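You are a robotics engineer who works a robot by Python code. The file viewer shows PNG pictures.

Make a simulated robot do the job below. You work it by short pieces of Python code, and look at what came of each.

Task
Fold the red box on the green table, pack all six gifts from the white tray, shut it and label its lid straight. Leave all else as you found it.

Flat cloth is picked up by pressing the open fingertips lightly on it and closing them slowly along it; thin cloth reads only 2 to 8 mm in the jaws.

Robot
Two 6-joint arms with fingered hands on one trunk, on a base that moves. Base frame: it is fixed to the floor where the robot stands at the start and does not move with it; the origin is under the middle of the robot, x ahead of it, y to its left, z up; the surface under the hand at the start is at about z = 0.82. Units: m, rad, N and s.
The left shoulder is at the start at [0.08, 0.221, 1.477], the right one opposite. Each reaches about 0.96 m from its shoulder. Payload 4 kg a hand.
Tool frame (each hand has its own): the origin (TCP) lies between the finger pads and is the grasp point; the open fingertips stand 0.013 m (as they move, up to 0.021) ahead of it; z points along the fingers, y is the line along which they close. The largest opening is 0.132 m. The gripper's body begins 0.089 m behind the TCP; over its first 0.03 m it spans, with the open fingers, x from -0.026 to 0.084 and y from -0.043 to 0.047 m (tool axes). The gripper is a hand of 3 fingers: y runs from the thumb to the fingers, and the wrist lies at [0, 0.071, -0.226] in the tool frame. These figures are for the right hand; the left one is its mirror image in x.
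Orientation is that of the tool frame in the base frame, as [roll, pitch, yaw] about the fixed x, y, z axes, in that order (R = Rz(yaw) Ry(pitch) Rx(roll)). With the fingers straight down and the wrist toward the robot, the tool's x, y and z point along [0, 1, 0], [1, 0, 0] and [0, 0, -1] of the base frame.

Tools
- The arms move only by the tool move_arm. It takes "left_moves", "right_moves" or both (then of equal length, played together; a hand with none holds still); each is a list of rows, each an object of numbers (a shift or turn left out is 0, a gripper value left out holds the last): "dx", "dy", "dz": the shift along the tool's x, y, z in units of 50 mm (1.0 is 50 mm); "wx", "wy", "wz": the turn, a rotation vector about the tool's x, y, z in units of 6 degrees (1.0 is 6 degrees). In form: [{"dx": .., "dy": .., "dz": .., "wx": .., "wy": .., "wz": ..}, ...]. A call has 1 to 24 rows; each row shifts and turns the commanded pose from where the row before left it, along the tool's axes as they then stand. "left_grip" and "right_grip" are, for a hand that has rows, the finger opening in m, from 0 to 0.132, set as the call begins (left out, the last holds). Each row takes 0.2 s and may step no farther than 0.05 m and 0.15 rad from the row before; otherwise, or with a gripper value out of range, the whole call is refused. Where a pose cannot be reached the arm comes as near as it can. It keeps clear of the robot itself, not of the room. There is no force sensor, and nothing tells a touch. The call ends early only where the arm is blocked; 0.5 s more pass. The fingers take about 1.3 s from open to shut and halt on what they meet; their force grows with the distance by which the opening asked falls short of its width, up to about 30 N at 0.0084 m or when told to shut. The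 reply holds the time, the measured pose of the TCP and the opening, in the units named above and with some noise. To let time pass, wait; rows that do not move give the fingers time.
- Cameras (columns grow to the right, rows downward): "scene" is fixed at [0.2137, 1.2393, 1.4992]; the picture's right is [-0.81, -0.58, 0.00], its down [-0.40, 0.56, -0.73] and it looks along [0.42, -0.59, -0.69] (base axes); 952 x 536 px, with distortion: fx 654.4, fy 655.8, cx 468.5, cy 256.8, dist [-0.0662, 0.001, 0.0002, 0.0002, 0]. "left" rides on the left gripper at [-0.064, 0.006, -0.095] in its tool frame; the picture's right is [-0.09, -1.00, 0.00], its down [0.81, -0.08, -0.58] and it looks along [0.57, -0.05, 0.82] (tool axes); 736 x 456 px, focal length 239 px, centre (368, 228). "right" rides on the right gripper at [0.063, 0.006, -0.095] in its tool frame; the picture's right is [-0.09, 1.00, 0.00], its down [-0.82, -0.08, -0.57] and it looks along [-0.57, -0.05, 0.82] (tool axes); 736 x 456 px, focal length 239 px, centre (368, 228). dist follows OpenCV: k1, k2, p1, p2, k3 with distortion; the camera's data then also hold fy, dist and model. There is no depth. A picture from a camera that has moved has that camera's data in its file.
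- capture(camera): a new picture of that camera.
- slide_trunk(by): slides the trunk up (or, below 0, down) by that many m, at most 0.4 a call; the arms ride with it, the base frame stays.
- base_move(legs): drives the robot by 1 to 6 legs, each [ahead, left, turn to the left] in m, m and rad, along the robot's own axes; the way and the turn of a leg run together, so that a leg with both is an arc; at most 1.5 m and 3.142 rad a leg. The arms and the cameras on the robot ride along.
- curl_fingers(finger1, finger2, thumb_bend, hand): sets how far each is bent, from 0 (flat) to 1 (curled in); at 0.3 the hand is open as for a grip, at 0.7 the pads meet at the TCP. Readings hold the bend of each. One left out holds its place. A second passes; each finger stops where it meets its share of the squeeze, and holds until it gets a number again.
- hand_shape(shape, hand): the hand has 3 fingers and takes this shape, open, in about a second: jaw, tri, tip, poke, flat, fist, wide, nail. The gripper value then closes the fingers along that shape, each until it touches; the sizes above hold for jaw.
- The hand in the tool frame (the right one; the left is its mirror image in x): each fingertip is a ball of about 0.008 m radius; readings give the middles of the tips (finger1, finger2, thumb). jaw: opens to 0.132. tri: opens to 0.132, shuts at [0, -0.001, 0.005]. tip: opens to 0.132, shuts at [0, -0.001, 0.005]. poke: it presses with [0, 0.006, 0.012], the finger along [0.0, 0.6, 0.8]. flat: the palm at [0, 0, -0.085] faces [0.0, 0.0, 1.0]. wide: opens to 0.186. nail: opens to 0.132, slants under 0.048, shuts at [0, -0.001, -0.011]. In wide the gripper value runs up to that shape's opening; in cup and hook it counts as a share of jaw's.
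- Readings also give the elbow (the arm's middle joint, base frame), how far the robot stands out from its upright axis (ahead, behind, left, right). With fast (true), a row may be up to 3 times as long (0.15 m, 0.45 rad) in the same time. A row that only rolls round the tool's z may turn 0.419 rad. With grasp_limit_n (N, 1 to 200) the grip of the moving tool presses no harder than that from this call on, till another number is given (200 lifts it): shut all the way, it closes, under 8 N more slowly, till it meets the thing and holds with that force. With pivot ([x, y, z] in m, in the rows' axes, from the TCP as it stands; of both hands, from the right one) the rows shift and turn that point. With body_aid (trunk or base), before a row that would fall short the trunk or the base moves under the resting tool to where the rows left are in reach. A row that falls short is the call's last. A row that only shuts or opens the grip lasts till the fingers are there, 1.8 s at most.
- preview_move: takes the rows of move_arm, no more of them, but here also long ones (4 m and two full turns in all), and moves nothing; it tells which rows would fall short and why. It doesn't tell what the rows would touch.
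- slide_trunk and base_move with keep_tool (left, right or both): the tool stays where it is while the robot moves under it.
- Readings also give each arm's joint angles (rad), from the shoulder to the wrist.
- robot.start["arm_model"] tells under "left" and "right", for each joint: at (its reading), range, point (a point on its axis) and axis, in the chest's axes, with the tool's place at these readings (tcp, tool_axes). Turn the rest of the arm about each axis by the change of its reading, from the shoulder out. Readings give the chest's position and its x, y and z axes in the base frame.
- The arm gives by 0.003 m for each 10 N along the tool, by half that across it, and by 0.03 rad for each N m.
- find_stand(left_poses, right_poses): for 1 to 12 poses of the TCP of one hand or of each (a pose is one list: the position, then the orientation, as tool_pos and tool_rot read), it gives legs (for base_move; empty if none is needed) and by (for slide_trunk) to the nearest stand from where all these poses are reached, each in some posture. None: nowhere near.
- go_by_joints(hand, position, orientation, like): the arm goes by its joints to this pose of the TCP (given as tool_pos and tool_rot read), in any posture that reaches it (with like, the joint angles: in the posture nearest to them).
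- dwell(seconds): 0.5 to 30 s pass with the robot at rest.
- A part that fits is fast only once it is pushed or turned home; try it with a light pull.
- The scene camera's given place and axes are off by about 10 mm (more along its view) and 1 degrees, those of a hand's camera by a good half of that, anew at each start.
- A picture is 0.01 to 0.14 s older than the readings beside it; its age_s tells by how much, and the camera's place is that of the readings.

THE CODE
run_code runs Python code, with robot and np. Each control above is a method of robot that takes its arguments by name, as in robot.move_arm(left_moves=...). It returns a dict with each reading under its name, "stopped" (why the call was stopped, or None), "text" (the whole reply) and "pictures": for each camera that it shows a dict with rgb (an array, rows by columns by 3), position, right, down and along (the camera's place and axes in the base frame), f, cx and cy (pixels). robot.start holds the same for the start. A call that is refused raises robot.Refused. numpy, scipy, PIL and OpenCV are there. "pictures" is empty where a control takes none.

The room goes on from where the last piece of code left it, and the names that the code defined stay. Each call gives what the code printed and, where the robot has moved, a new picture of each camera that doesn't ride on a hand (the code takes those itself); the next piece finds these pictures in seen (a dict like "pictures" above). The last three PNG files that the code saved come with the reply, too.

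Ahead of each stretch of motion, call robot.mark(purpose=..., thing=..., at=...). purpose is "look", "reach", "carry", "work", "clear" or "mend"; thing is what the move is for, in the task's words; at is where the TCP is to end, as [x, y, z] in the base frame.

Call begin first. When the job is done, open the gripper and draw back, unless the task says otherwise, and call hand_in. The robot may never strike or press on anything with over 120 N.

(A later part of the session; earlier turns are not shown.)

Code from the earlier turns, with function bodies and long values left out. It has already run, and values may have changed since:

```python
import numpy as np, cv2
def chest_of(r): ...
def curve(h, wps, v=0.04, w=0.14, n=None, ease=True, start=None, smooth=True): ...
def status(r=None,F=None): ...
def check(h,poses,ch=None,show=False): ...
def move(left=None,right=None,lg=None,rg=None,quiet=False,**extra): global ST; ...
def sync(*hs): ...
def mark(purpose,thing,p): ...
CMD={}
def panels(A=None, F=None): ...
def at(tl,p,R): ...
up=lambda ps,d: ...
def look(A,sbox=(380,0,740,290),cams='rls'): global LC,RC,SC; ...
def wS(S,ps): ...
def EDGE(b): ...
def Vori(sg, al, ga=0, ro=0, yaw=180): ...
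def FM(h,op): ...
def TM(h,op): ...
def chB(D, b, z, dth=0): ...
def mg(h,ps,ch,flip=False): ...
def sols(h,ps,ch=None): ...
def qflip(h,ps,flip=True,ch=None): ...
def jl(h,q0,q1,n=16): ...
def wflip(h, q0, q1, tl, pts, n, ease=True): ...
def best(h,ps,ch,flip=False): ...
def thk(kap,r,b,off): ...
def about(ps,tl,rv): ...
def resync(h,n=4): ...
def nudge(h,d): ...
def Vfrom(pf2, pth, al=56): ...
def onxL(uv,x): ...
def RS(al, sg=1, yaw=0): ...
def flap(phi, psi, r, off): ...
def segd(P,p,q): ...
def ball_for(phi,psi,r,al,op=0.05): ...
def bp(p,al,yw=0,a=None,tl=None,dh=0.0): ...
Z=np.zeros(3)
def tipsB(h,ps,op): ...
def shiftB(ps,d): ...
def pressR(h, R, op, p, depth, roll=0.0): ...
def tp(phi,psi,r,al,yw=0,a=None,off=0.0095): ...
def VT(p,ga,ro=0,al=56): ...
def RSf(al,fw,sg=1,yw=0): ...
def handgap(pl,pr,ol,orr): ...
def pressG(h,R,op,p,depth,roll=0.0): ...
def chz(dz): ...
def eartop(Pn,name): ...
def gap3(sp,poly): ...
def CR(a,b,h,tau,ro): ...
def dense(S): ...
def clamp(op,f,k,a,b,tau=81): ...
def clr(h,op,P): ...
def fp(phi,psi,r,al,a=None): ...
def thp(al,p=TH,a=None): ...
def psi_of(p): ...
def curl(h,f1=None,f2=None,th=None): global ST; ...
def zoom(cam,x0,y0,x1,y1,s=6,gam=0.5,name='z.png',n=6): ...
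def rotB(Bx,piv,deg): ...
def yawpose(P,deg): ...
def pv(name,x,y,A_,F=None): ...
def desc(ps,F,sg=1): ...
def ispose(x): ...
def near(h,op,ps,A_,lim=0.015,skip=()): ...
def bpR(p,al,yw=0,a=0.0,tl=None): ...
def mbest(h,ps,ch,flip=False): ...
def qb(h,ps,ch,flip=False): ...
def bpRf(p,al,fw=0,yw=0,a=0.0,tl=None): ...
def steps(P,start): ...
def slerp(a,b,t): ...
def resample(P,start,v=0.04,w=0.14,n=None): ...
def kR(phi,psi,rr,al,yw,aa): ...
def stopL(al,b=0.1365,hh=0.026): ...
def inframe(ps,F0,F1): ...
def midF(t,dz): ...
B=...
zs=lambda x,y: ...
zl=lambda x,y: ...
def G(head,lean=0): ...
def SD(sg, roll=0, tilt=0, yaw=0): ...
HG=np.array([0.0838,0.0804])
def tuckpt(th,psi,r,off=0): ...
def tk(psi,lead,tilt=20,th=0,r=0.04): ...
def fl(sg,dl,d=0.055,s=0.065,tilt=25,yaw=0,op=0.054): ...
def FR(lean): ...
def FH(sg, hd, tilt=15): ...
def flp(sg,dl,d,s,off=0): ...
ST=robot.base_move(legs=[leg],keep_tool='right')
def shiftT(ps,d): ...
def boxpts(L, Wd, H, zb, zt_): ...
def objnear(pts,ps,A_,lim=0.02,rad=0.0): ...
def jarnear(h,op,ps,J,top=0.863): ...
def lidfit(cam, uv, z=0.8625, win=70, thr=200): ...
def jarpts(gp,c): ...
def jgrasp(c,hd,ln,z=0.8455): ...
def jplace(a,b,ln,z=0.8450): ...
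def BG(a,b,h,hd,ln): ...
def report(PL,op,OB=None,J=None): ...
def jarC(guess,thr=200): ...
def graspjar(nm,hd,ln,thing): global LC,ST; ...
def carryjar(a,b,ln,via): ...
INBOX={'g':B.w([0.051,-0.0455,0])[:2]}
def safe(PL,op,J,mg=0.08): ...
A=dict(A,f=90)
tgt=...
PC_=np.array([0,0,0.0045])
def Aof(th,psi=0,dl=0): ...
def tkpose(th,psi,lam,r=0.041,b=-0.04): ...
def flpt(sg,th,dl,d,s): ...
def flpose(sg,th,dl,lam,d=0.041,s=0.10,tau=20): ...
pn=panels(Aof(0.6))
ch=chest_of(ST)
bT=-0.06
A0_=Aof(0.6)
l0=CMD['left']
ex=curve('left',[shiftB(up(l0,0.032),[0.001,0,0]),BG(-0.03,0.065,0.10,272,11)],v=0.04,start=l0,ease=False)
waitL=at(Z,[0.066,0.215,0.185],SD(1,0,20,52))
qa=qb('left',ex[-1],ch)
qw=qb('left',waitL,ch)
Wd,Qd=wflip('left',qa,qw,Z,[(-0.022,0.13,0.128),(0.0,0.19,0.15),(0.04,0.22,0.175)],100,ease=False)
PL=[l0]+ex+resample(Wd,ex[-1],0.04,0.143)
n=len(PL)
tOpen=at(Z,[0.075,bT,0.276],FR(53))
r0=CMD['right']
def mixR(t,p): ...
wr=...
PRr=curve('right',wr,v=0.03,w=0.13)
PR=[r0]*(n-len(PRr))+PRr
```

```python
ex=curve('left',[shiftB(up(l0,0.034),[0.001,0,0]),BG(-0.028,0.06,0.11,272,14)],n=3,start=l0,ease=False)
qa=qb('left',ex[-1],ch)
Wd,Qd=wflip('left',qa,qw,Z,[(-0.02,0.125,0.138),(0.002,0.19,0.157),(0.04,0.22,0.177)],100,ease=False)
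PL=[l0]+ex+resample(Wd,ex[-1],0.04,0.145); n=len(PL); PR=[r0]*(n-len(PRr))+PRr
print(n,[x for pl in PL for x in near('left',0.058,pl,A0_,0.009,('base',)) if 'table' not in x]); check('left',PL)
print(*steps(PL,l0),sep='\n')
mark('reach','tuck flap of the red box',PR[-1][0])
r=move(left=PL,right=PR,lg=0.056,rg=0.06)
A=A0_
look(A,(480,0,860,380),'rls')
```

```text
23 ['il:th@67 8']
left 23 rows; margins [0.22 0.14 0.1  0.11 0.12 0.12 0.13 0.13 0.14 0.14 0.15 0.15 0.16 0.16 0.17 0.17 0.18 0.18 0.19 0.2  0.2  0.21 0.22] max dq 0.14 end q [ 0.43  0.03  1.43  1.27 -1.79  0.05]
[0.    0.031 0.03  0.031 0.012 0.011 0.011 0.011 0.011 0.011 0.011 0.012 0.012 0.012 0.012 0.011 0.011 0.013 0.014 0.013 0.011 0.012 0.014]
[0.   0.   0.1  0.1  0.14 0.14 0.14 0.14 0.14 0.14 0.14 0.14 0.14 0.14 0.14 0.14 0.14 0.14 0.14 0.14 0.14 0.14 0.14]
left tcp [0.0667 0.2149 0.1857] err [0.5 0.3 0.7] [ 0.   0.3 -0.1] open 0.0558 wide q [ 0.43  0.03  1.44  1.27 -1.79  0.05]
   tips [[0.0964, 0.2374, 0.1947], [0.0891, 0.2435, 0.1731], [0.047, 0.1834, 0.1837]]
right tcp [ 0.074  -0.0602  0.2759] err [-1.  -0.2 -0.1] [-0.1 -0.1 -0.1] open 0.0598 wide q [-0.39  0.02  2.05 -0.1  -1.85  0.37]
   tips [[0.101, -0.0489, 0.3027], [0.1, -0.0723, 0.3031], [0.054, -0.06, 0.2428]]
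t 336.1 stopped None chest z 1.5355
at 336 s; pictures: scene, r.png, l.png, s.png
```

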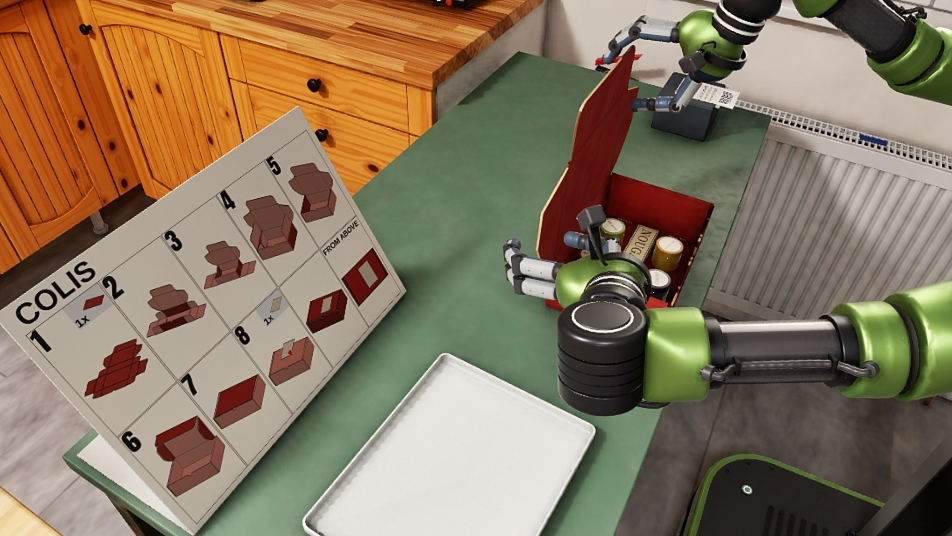

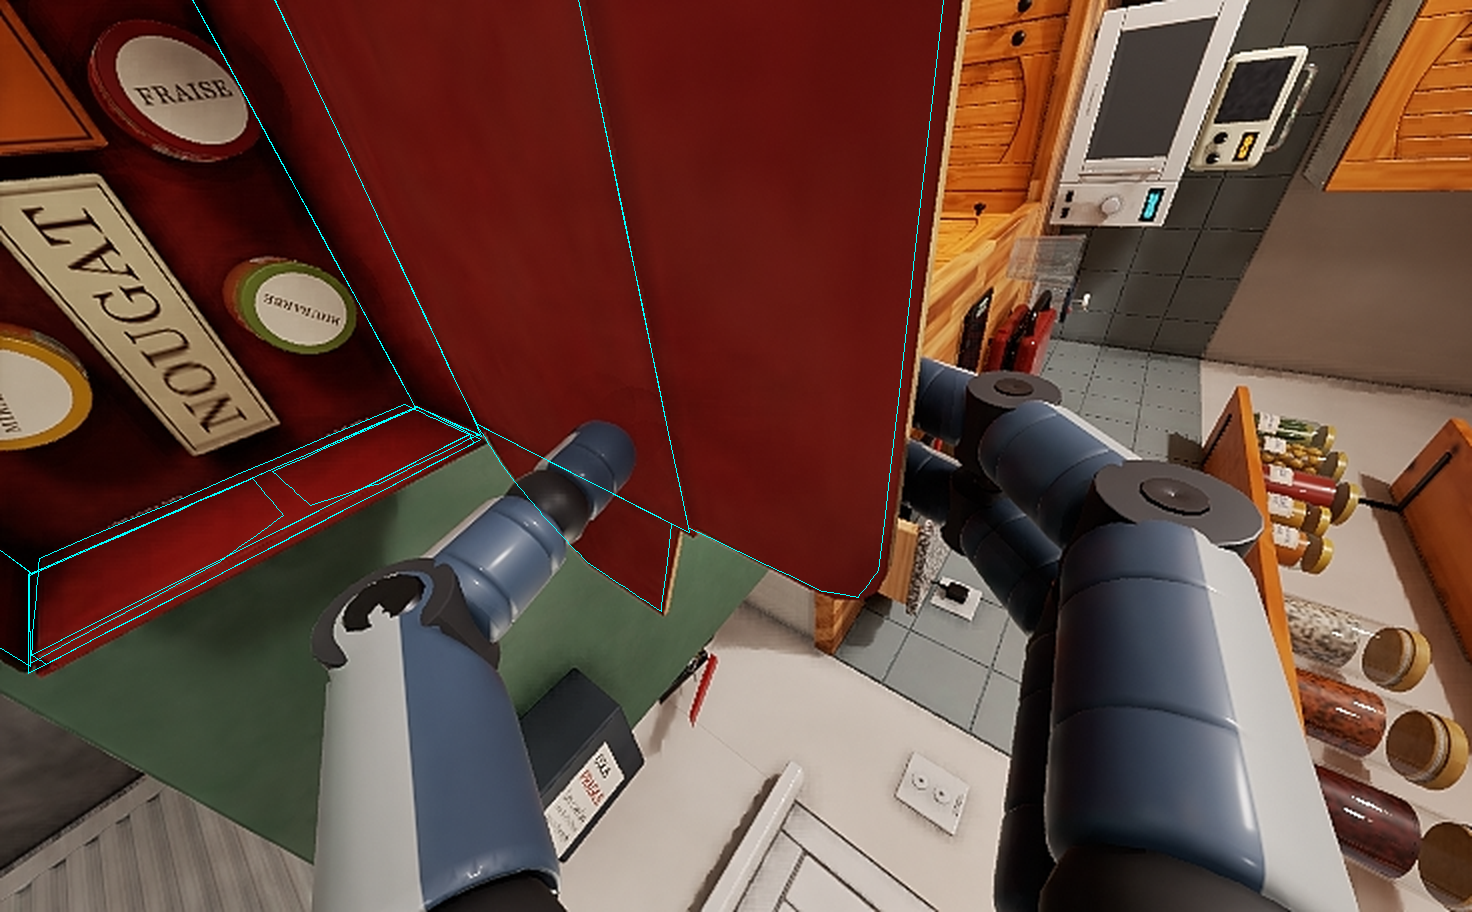

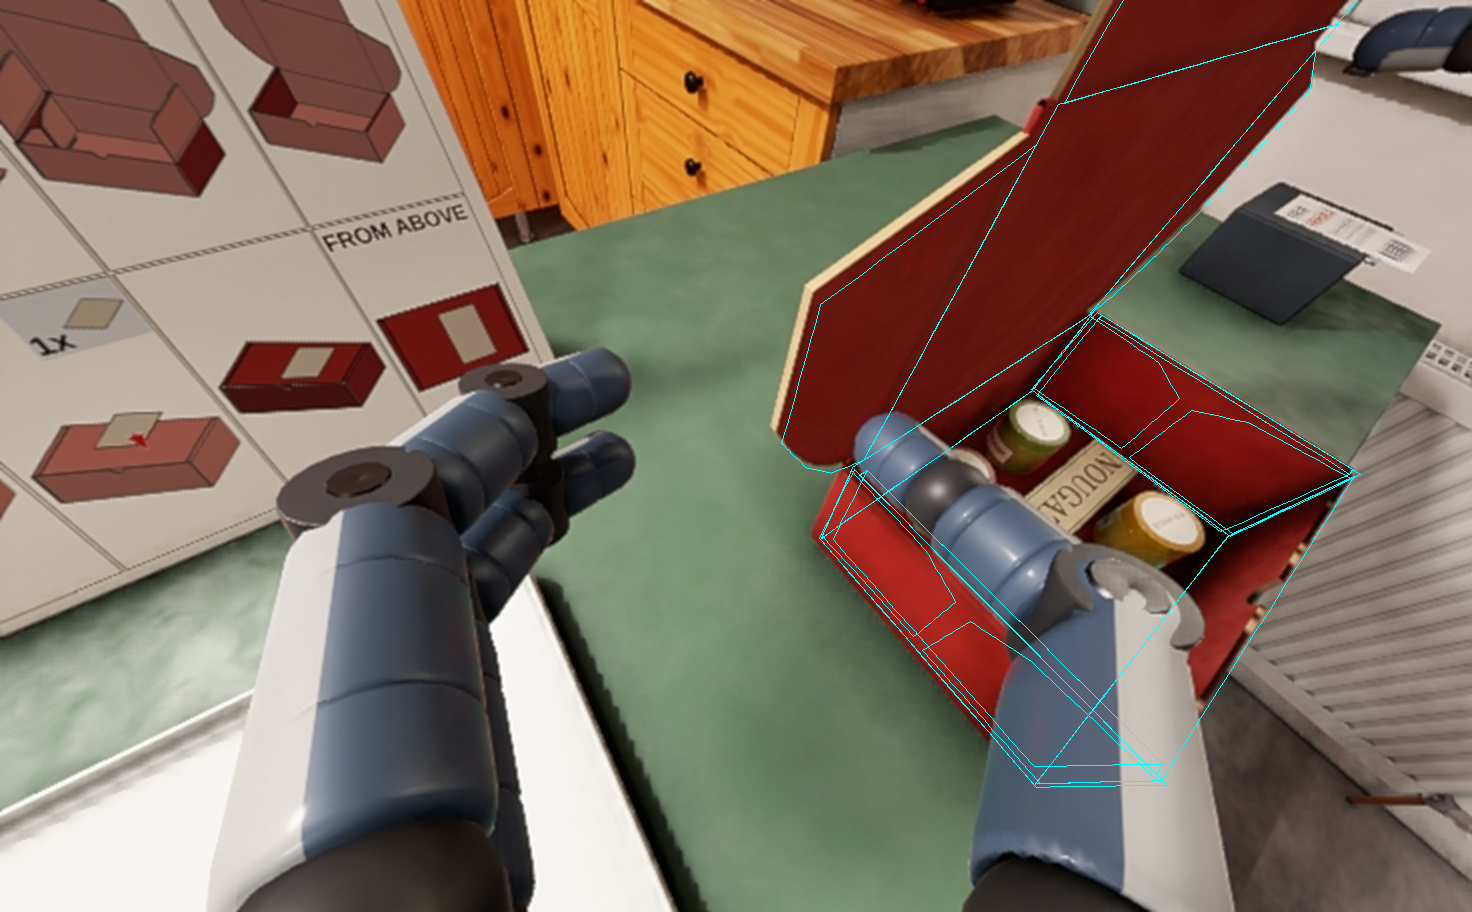

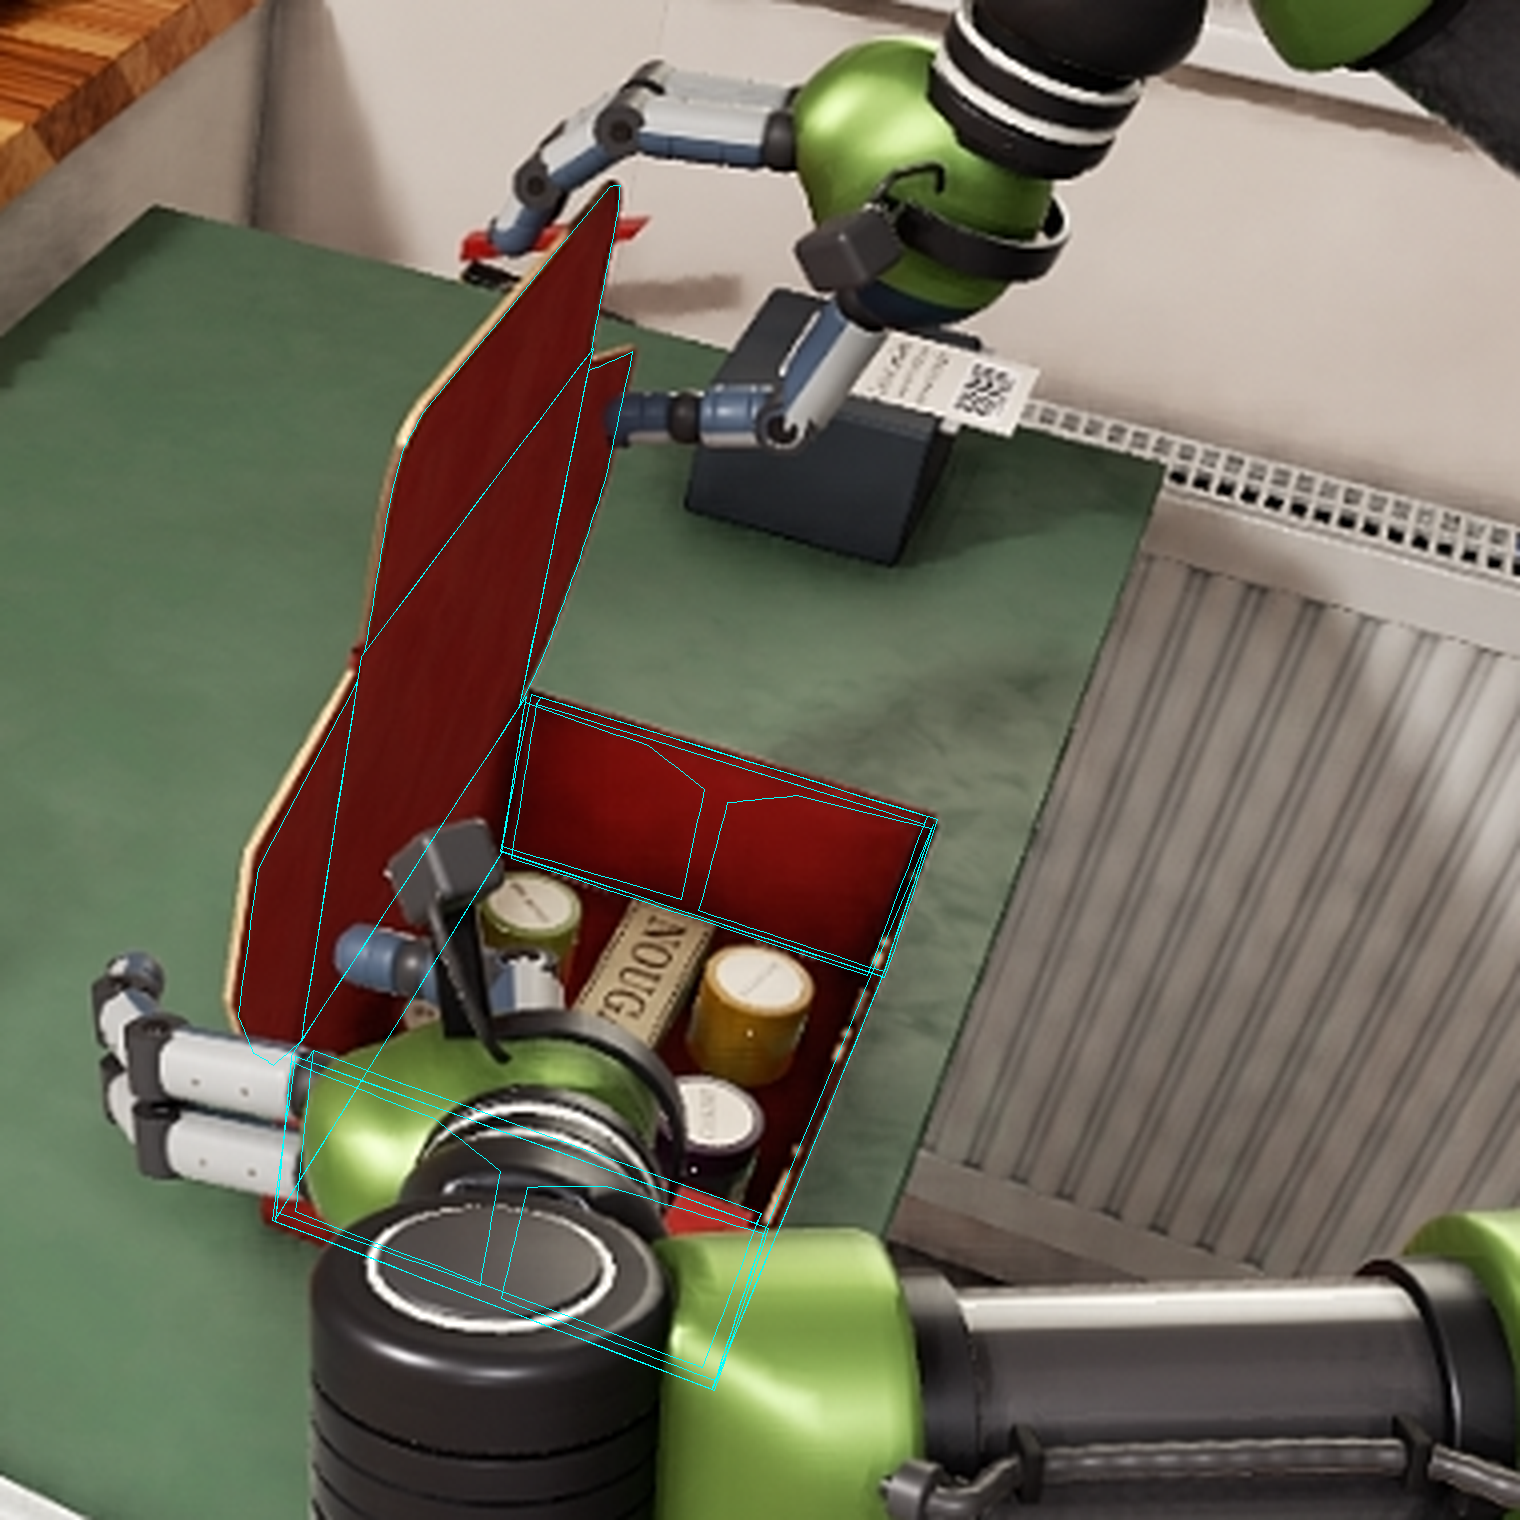

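```python
import inspect
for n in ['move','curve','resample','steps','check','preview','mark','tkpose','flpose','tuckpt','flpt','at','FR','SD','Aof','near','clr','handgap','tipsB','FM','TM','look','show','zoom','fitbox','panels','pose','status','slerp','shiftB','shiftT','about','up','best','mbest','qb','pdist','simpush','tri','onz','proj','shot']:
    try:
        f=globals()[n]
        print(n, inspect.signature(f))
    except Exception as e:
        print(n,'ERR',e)
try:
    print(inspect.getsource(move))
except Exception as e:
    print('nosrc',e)
status()
look(A,(480,0,860,380))
```

```text
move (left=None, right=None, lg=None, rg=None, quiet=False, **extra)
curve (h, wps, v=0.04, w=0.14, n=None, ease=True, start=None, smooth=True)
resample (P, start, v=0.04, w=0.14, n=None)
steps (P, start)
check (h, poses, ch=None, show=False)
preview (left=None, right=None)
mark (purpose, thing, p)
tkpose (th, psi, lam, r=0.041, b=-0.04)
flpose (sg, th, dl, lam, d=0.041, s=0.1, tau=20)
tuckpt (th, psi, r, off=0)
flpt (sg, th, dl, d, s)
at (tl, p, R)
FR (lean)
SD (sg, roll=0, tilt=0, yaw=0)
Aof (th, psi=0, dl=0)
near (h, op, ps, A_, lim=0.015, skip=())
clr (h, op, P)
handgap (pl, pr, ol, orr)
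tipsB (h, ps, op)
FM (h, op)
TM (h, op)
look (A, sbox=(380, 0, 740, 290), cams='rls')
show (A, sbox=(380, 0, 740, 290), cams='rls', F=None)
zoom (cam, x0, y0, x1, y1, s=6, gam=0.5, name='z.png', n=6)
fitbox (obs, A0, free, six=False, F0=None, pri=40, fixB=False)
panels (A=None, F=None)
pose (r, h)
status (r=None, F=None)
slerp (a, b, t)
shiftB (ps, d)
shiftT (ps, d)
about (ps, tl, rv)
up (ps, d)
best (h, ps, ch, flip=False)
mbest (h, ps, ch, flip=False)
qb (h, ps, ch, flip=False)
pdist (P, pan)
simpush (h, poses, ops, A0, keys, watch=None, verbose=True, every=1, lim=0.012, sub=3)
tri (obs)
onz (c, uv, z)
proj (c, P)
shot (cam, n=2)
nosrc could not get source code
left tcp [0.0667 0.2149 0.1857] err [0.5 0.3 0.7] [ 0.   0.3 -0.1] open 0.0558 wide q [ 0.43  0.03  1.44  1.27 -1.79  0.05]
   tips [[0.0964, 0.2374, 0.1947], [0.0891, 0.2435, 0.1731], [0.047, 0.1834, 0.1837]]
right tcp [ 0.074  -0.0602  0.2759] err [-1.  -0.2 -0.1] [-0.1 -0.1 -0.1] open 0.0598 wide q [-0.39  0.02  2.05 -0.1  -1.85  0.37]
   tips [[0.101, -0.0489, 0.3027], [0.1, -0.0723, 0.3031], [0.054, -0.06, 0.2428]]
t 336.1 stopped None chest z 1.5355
at 336 s; pictures: r.png, l.png, s.png
```

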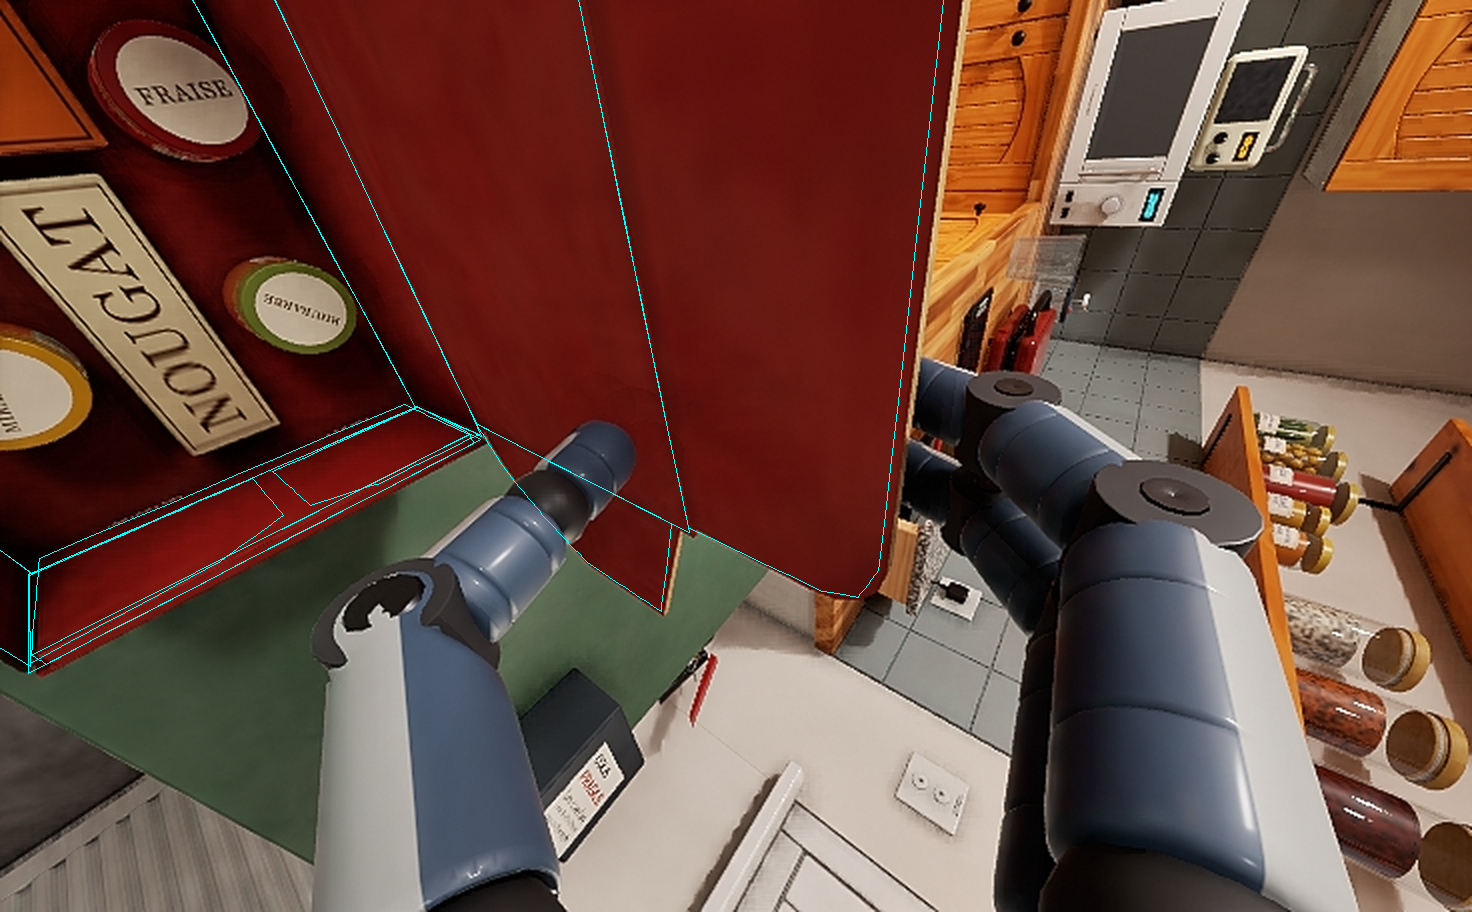

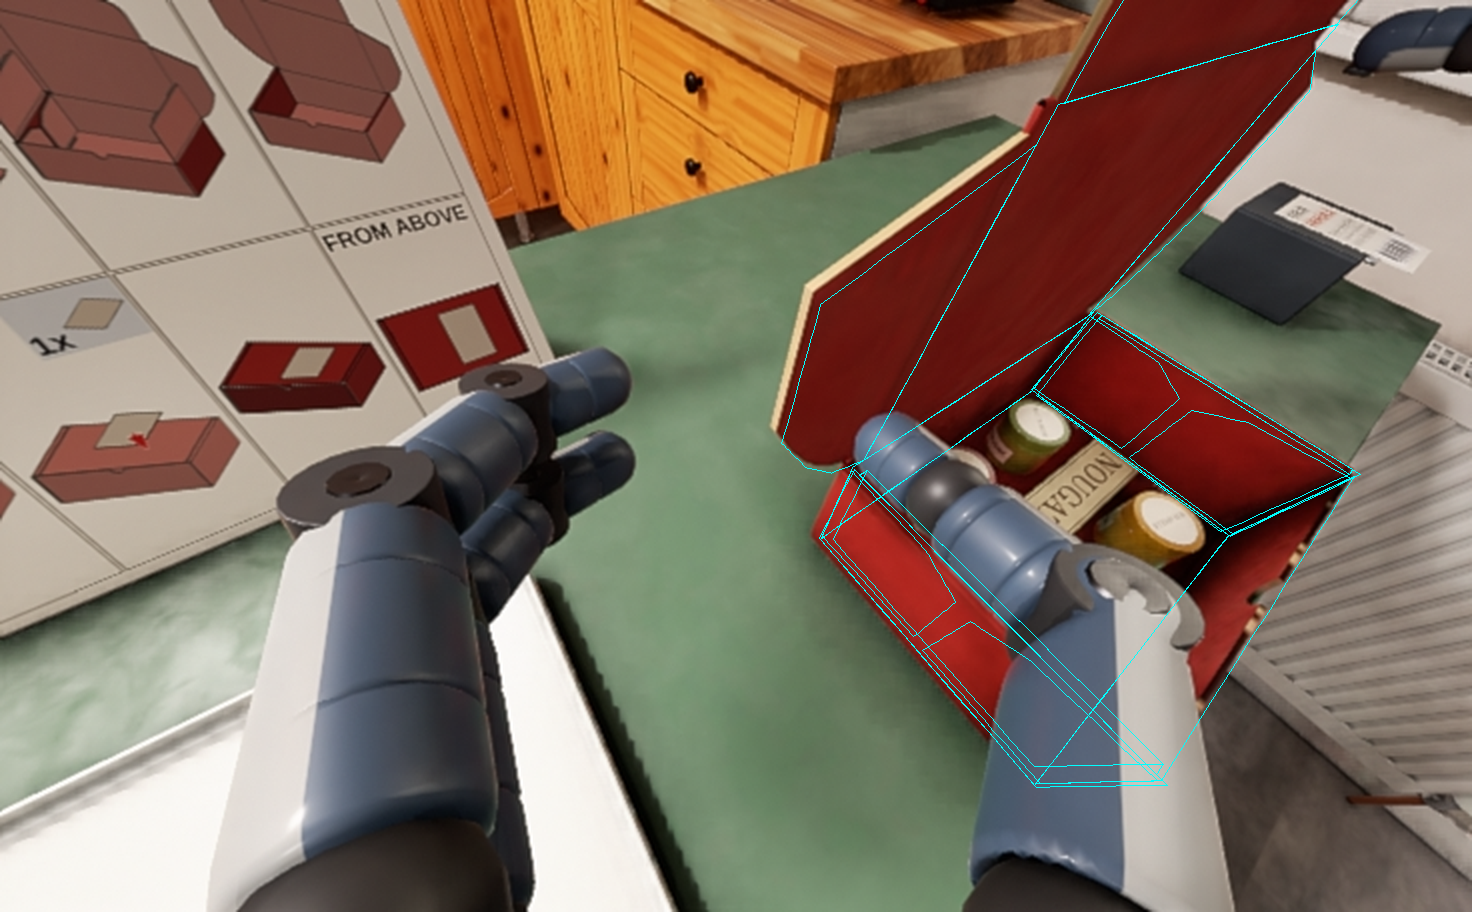

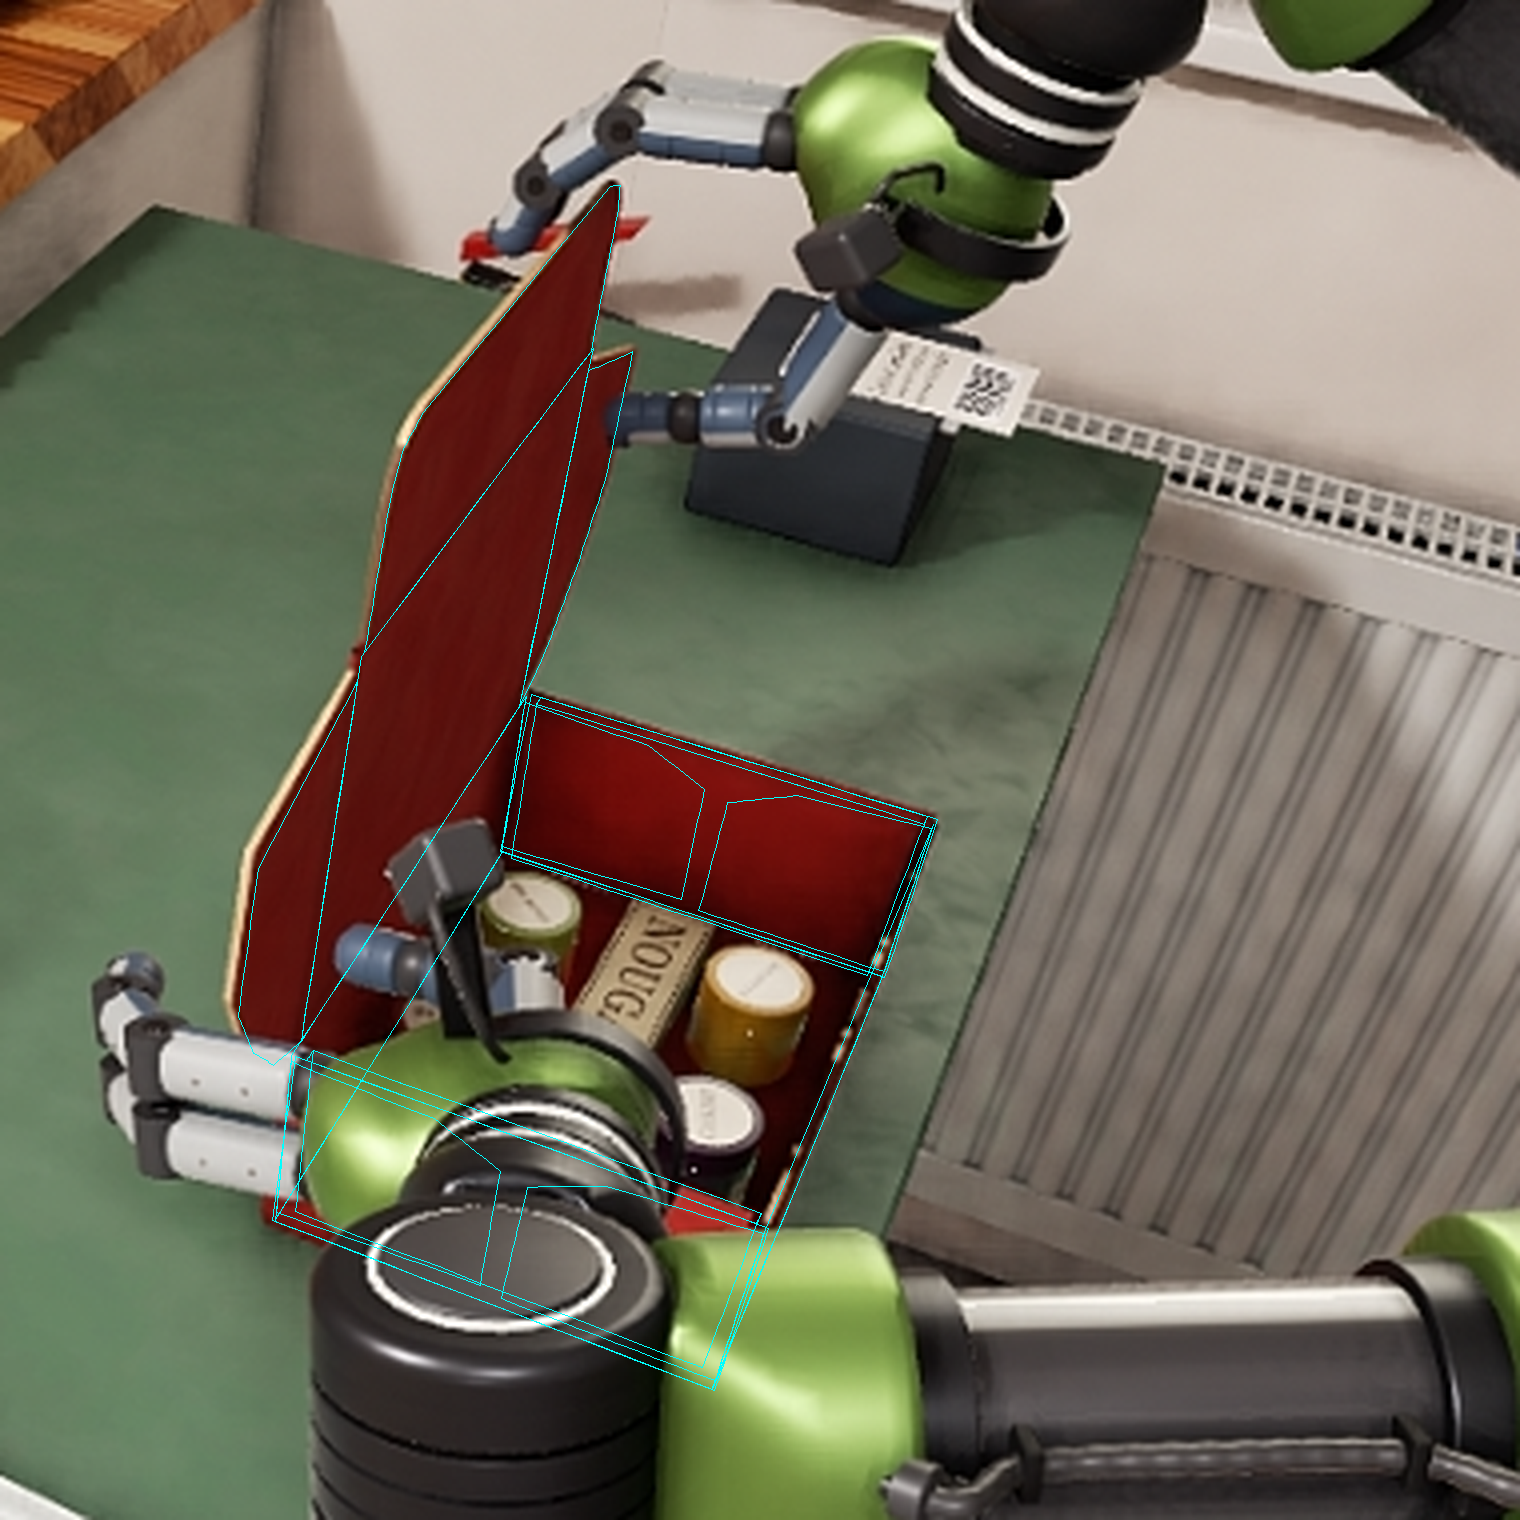

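```python
print(A)
print('tOpen',B.l(tOpen[0]) if isinstance(tOpen,(tuple,list)) else tOpen)
for k in [(2,29,52),(3,52,77),(5,80,90),(8,108,100)]:
    p=tkpose(*k,b=bT)
    print(k,np.round(B.l(p[0]),4),tipsB('right',p,0.004))
    print('   ',near('right',0.004,p,Aof(k[0],k[1],0),0.02))
    print('   ',qb('right',p,chest_of(ST)))
print(near('right',0.06,CMD['right'] if isinstance(CMD,dict) else None,A,0.03))
print(type(CMD),CMD)
```

```text
{'k': 88, 'lid': 2.6, 'f': 90, 'efr': 90, 'ekr': 90, 'efl': 90, 'ekl': 90, 'sl': 90, 'tl': 90, 'il': 90, 'sr': 90, 'tr': 90, 'ir': 90, 'tuck': 0, 'dl': 0, 'dr': 0}
tOpen [ 0.075 -0.06   0.276]
(2, 29, 52) [ 0.0536 -0.06    0.2762] [[ 0.0634 -0.048   0.2806]
 [ 0.0634 -0.072   0.2806]
 [ 0.0503 -0.06    0.2655]]
    ['tuck:f1@0 -2']
    [-0.4072 -0.0079  0.      2.0796 -0.0882 -1.8804  0.3823]
(3, 52, 77) [ 0.0376 -0.06    0.2627] [[ 0.0446 -0.048   0.2708]
 [ 0.0446 -0.072   0.2708]
 [ 0.0391 -0.06    0.2516]]
    ['tuck:f1@0 -2']
    [-0.5323 -0.2746  0.      2.0682 -0.3341 -1.2401  0.5612]
(5, 80, 90) [ 0.0247 -0.06    0.2414] [[ 0.0297 -0.048   0.2509]
 [ 0.0297 -0.072   0.2509]
 [ 0.0287 -0.06    0.2309]]
    ['tuck:f2@0 -2']
    [-0.6038 -0.3539  0.      1.9245 -0.6002 -0.8954  0.8303]
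(8, 108, 100) [ 0.0205 -0.06    0.2181] [[ 0.0238 -0.048   0.2283]
 [ 0.0238 -0.072   0.2283]
 [ 0.0263 -0.06    0.2085]]
    ['tuck:f2@0 -2']
    [-0.6351 -0.3474  0.      1.7311 -0.96   -0.6883  1.1951]
['lid:th@0 19', 'tuck:f1@18 4']
<class 'dict'> {'left': (array([0.4564, 0.7235, 1.0062]), array([[-0.2941,  0.5106,  0.808 ],
       [ 0.1747,  0.8598, -0.4797],
       [-0.9397,  0.0001, -0.342 ]])), 'right': (array([0.5   , 0.4522, 1.0972]), array([[-0.1271,  0.5969,  0.7922],
       [ 0.9919,  0.0765,  0.1015],
       [-0.    ,  0.7986, -0.6018]]))}
at 336 s; pictures: none, as the robot has not moved
```

```python
p1=tkpose(2,29,52,b=bT)
mark('work','lid tuck of the red box',p1[0])
P=curve('right',[p1],n=4)
P=P+[p1]*2
r=move(right=P,rg=0.0)
look(Aof(2,29,0),(480,0,860,380))
```

```text
left tcp [0.0668 0.215  0.1854] err [0.6 0.4 0.4] [ 0.1  0.3 -0.1] open 0.0558 wide q [ 0.43  0.03  1.44  1.27 -1.79  0.05]
   tips [[0.0965, 0.2375, 0.1944], [0.0893, 0.2436, 0.1729], [0.0471, 0.1835, 0.1834]]
right tcp [ 0.0518 -0.0614  0.2768] err [-1.8 -1.4  0.6] [-0.1 -0.1 -0.2] open 0.0295 wide q [-0.41 -0.02  2.1  -0.09 -1.89  0.39]
   tips [[0.0716, -0.0497, 0.2945], [0.071, -0.0733, 0.2936], [0.042, -0.0617, 0.2578]]
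t 337.8 stopped None chest z 1.5355
at 339 s; pictures: scene, r.png, l.png, s.png
```

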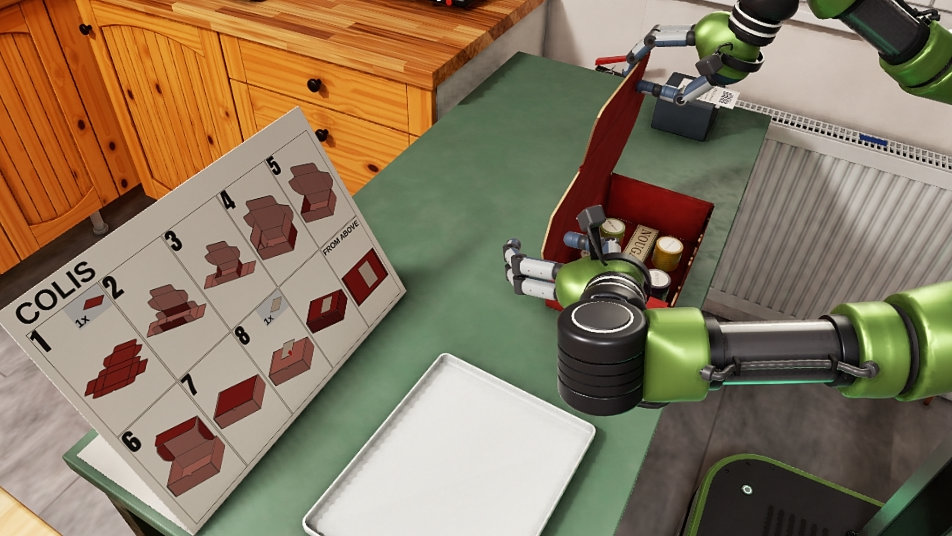

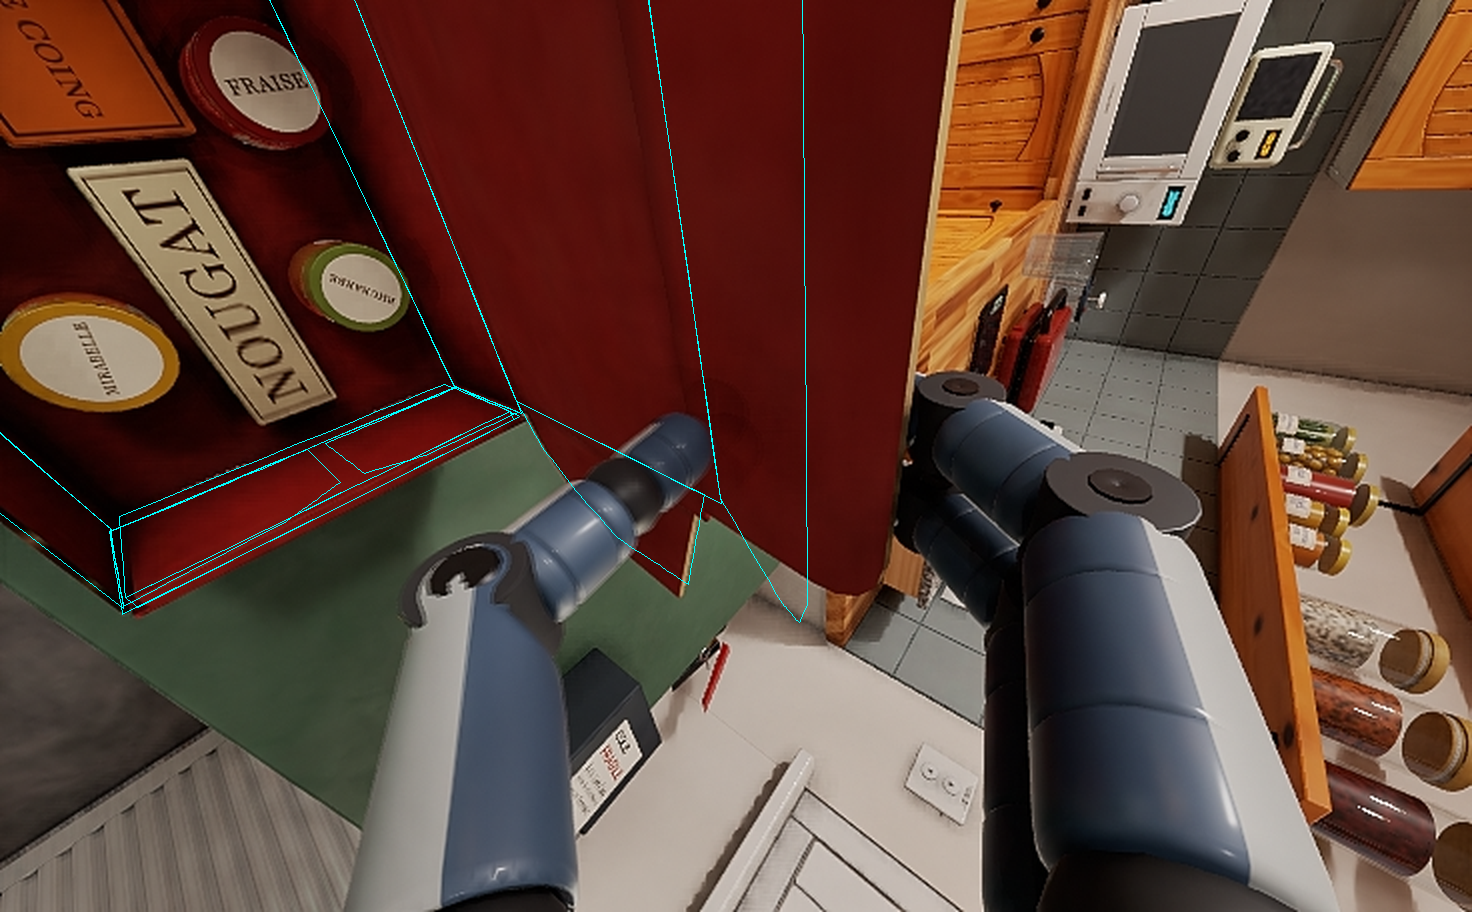

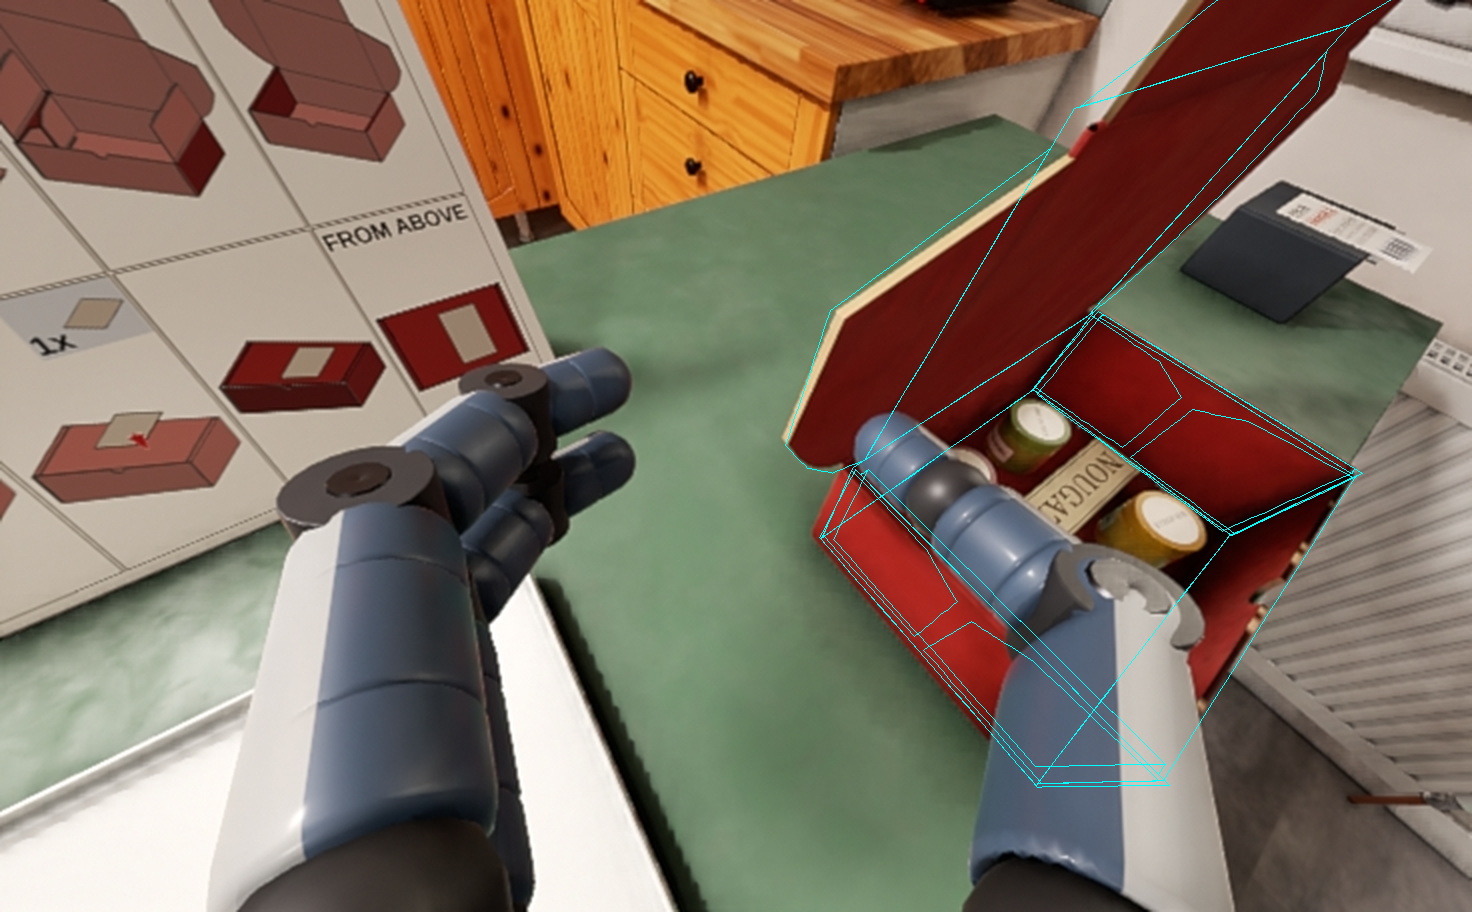

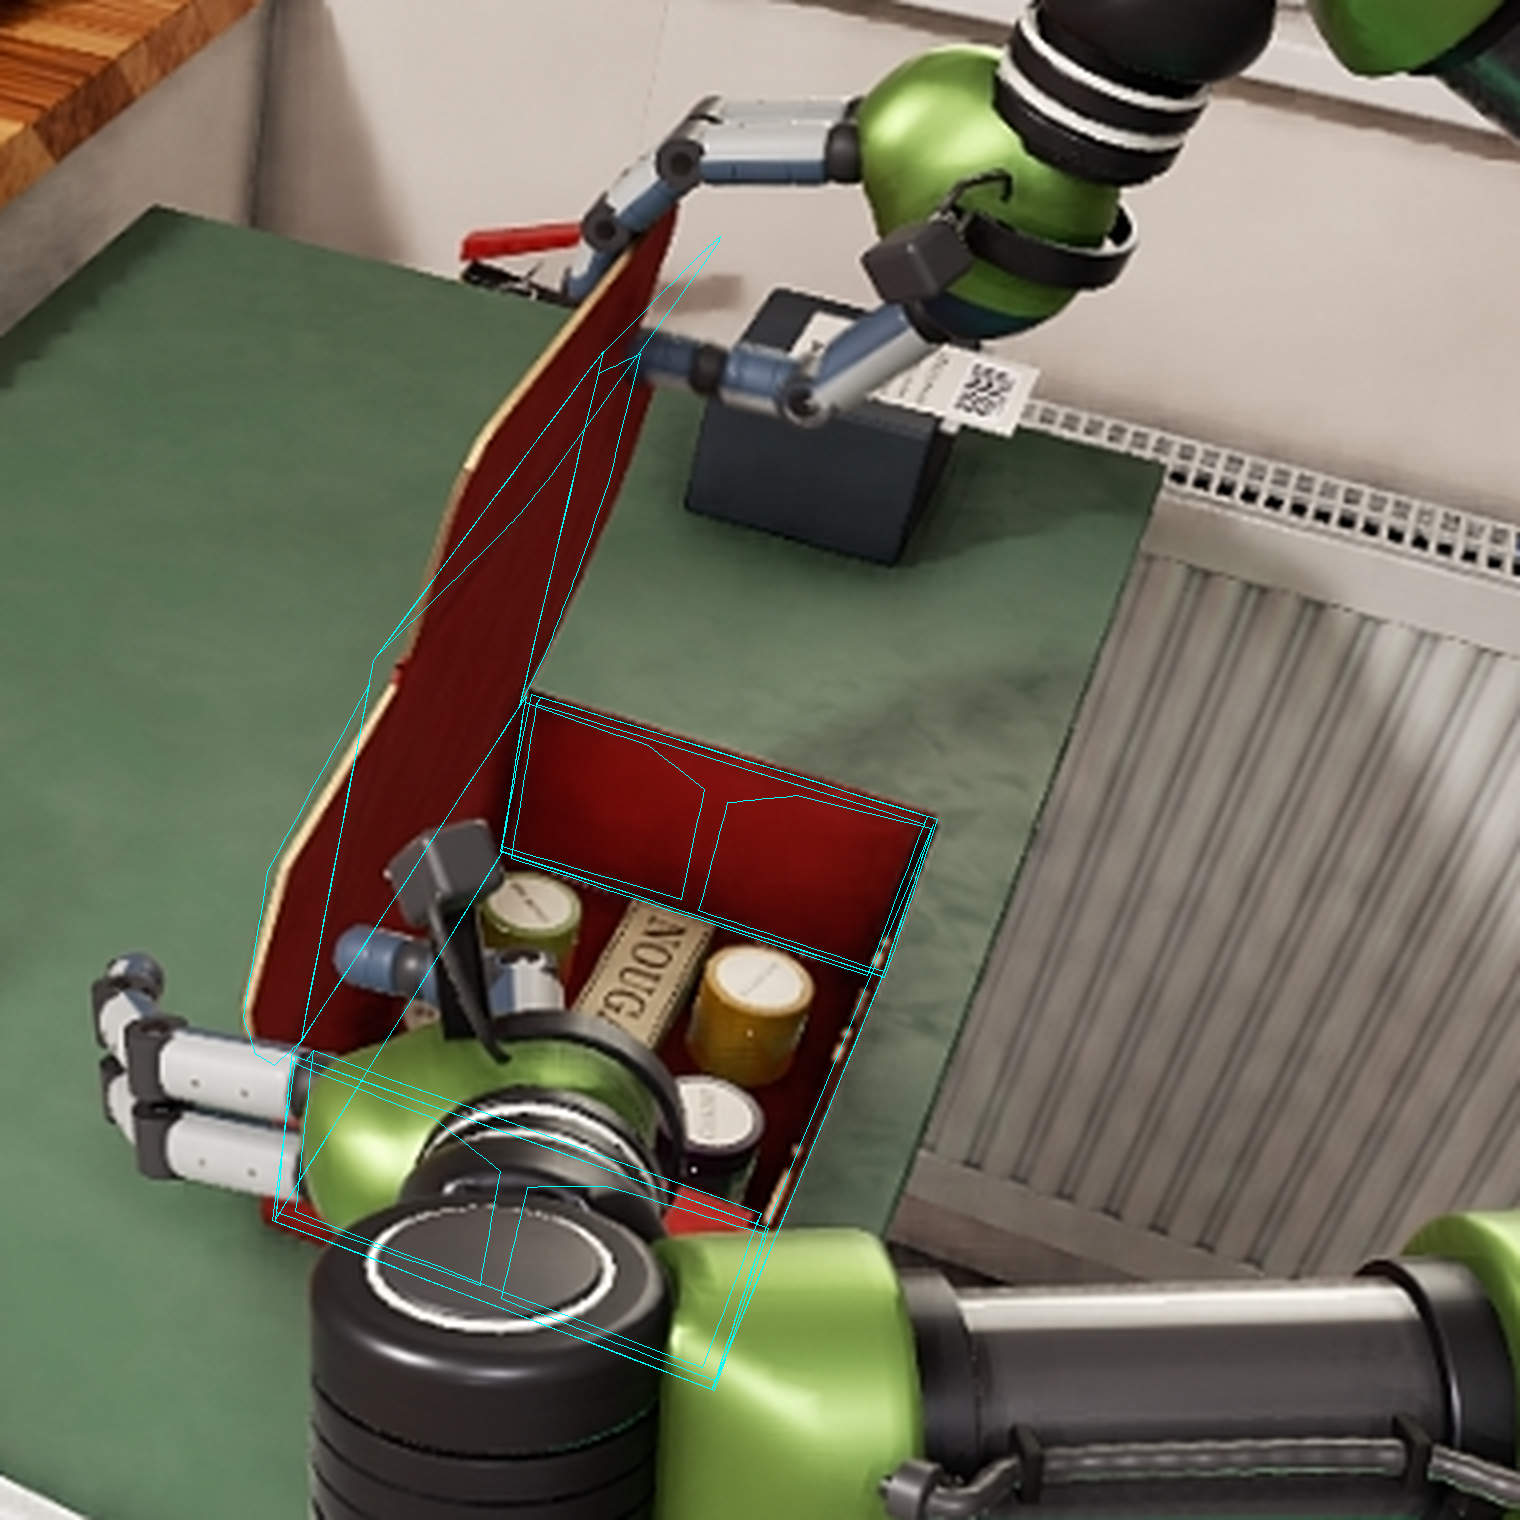

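```python
sync()
status()
look(Aof(2,29,0),(480,0,860,380))
```

```text
left tcp [0.0668 0.215  0.1854] err [0. 0. 0.] [0. 0. 0.] open 0.0558 wide q [ 0.43  0.03  1.44  1.27 -1.79  0.05]
   tips [[0.0965, 0.2375, 0.1944], [0.0893, 0.2436, 0.1729], [0.0471, 0.1835, 0.1834]]
right tcp [ 0.0518 -0.0614  0.2768] err [0. 0. 0.] [0. 0. 0.] open 0.0295 wide q [-0.41 -0.02  2.1  -0.09 -1.89  0.39]
   tips [[0.0716, -0.0497, 0.2945], [0.071, -0.0733, 0.2936], [0.042, -0.0617, 0.2578]]
t 337.8 stopped None chest z 1.5355
at 339 s; pictures: r.png, l.png, s.png
```

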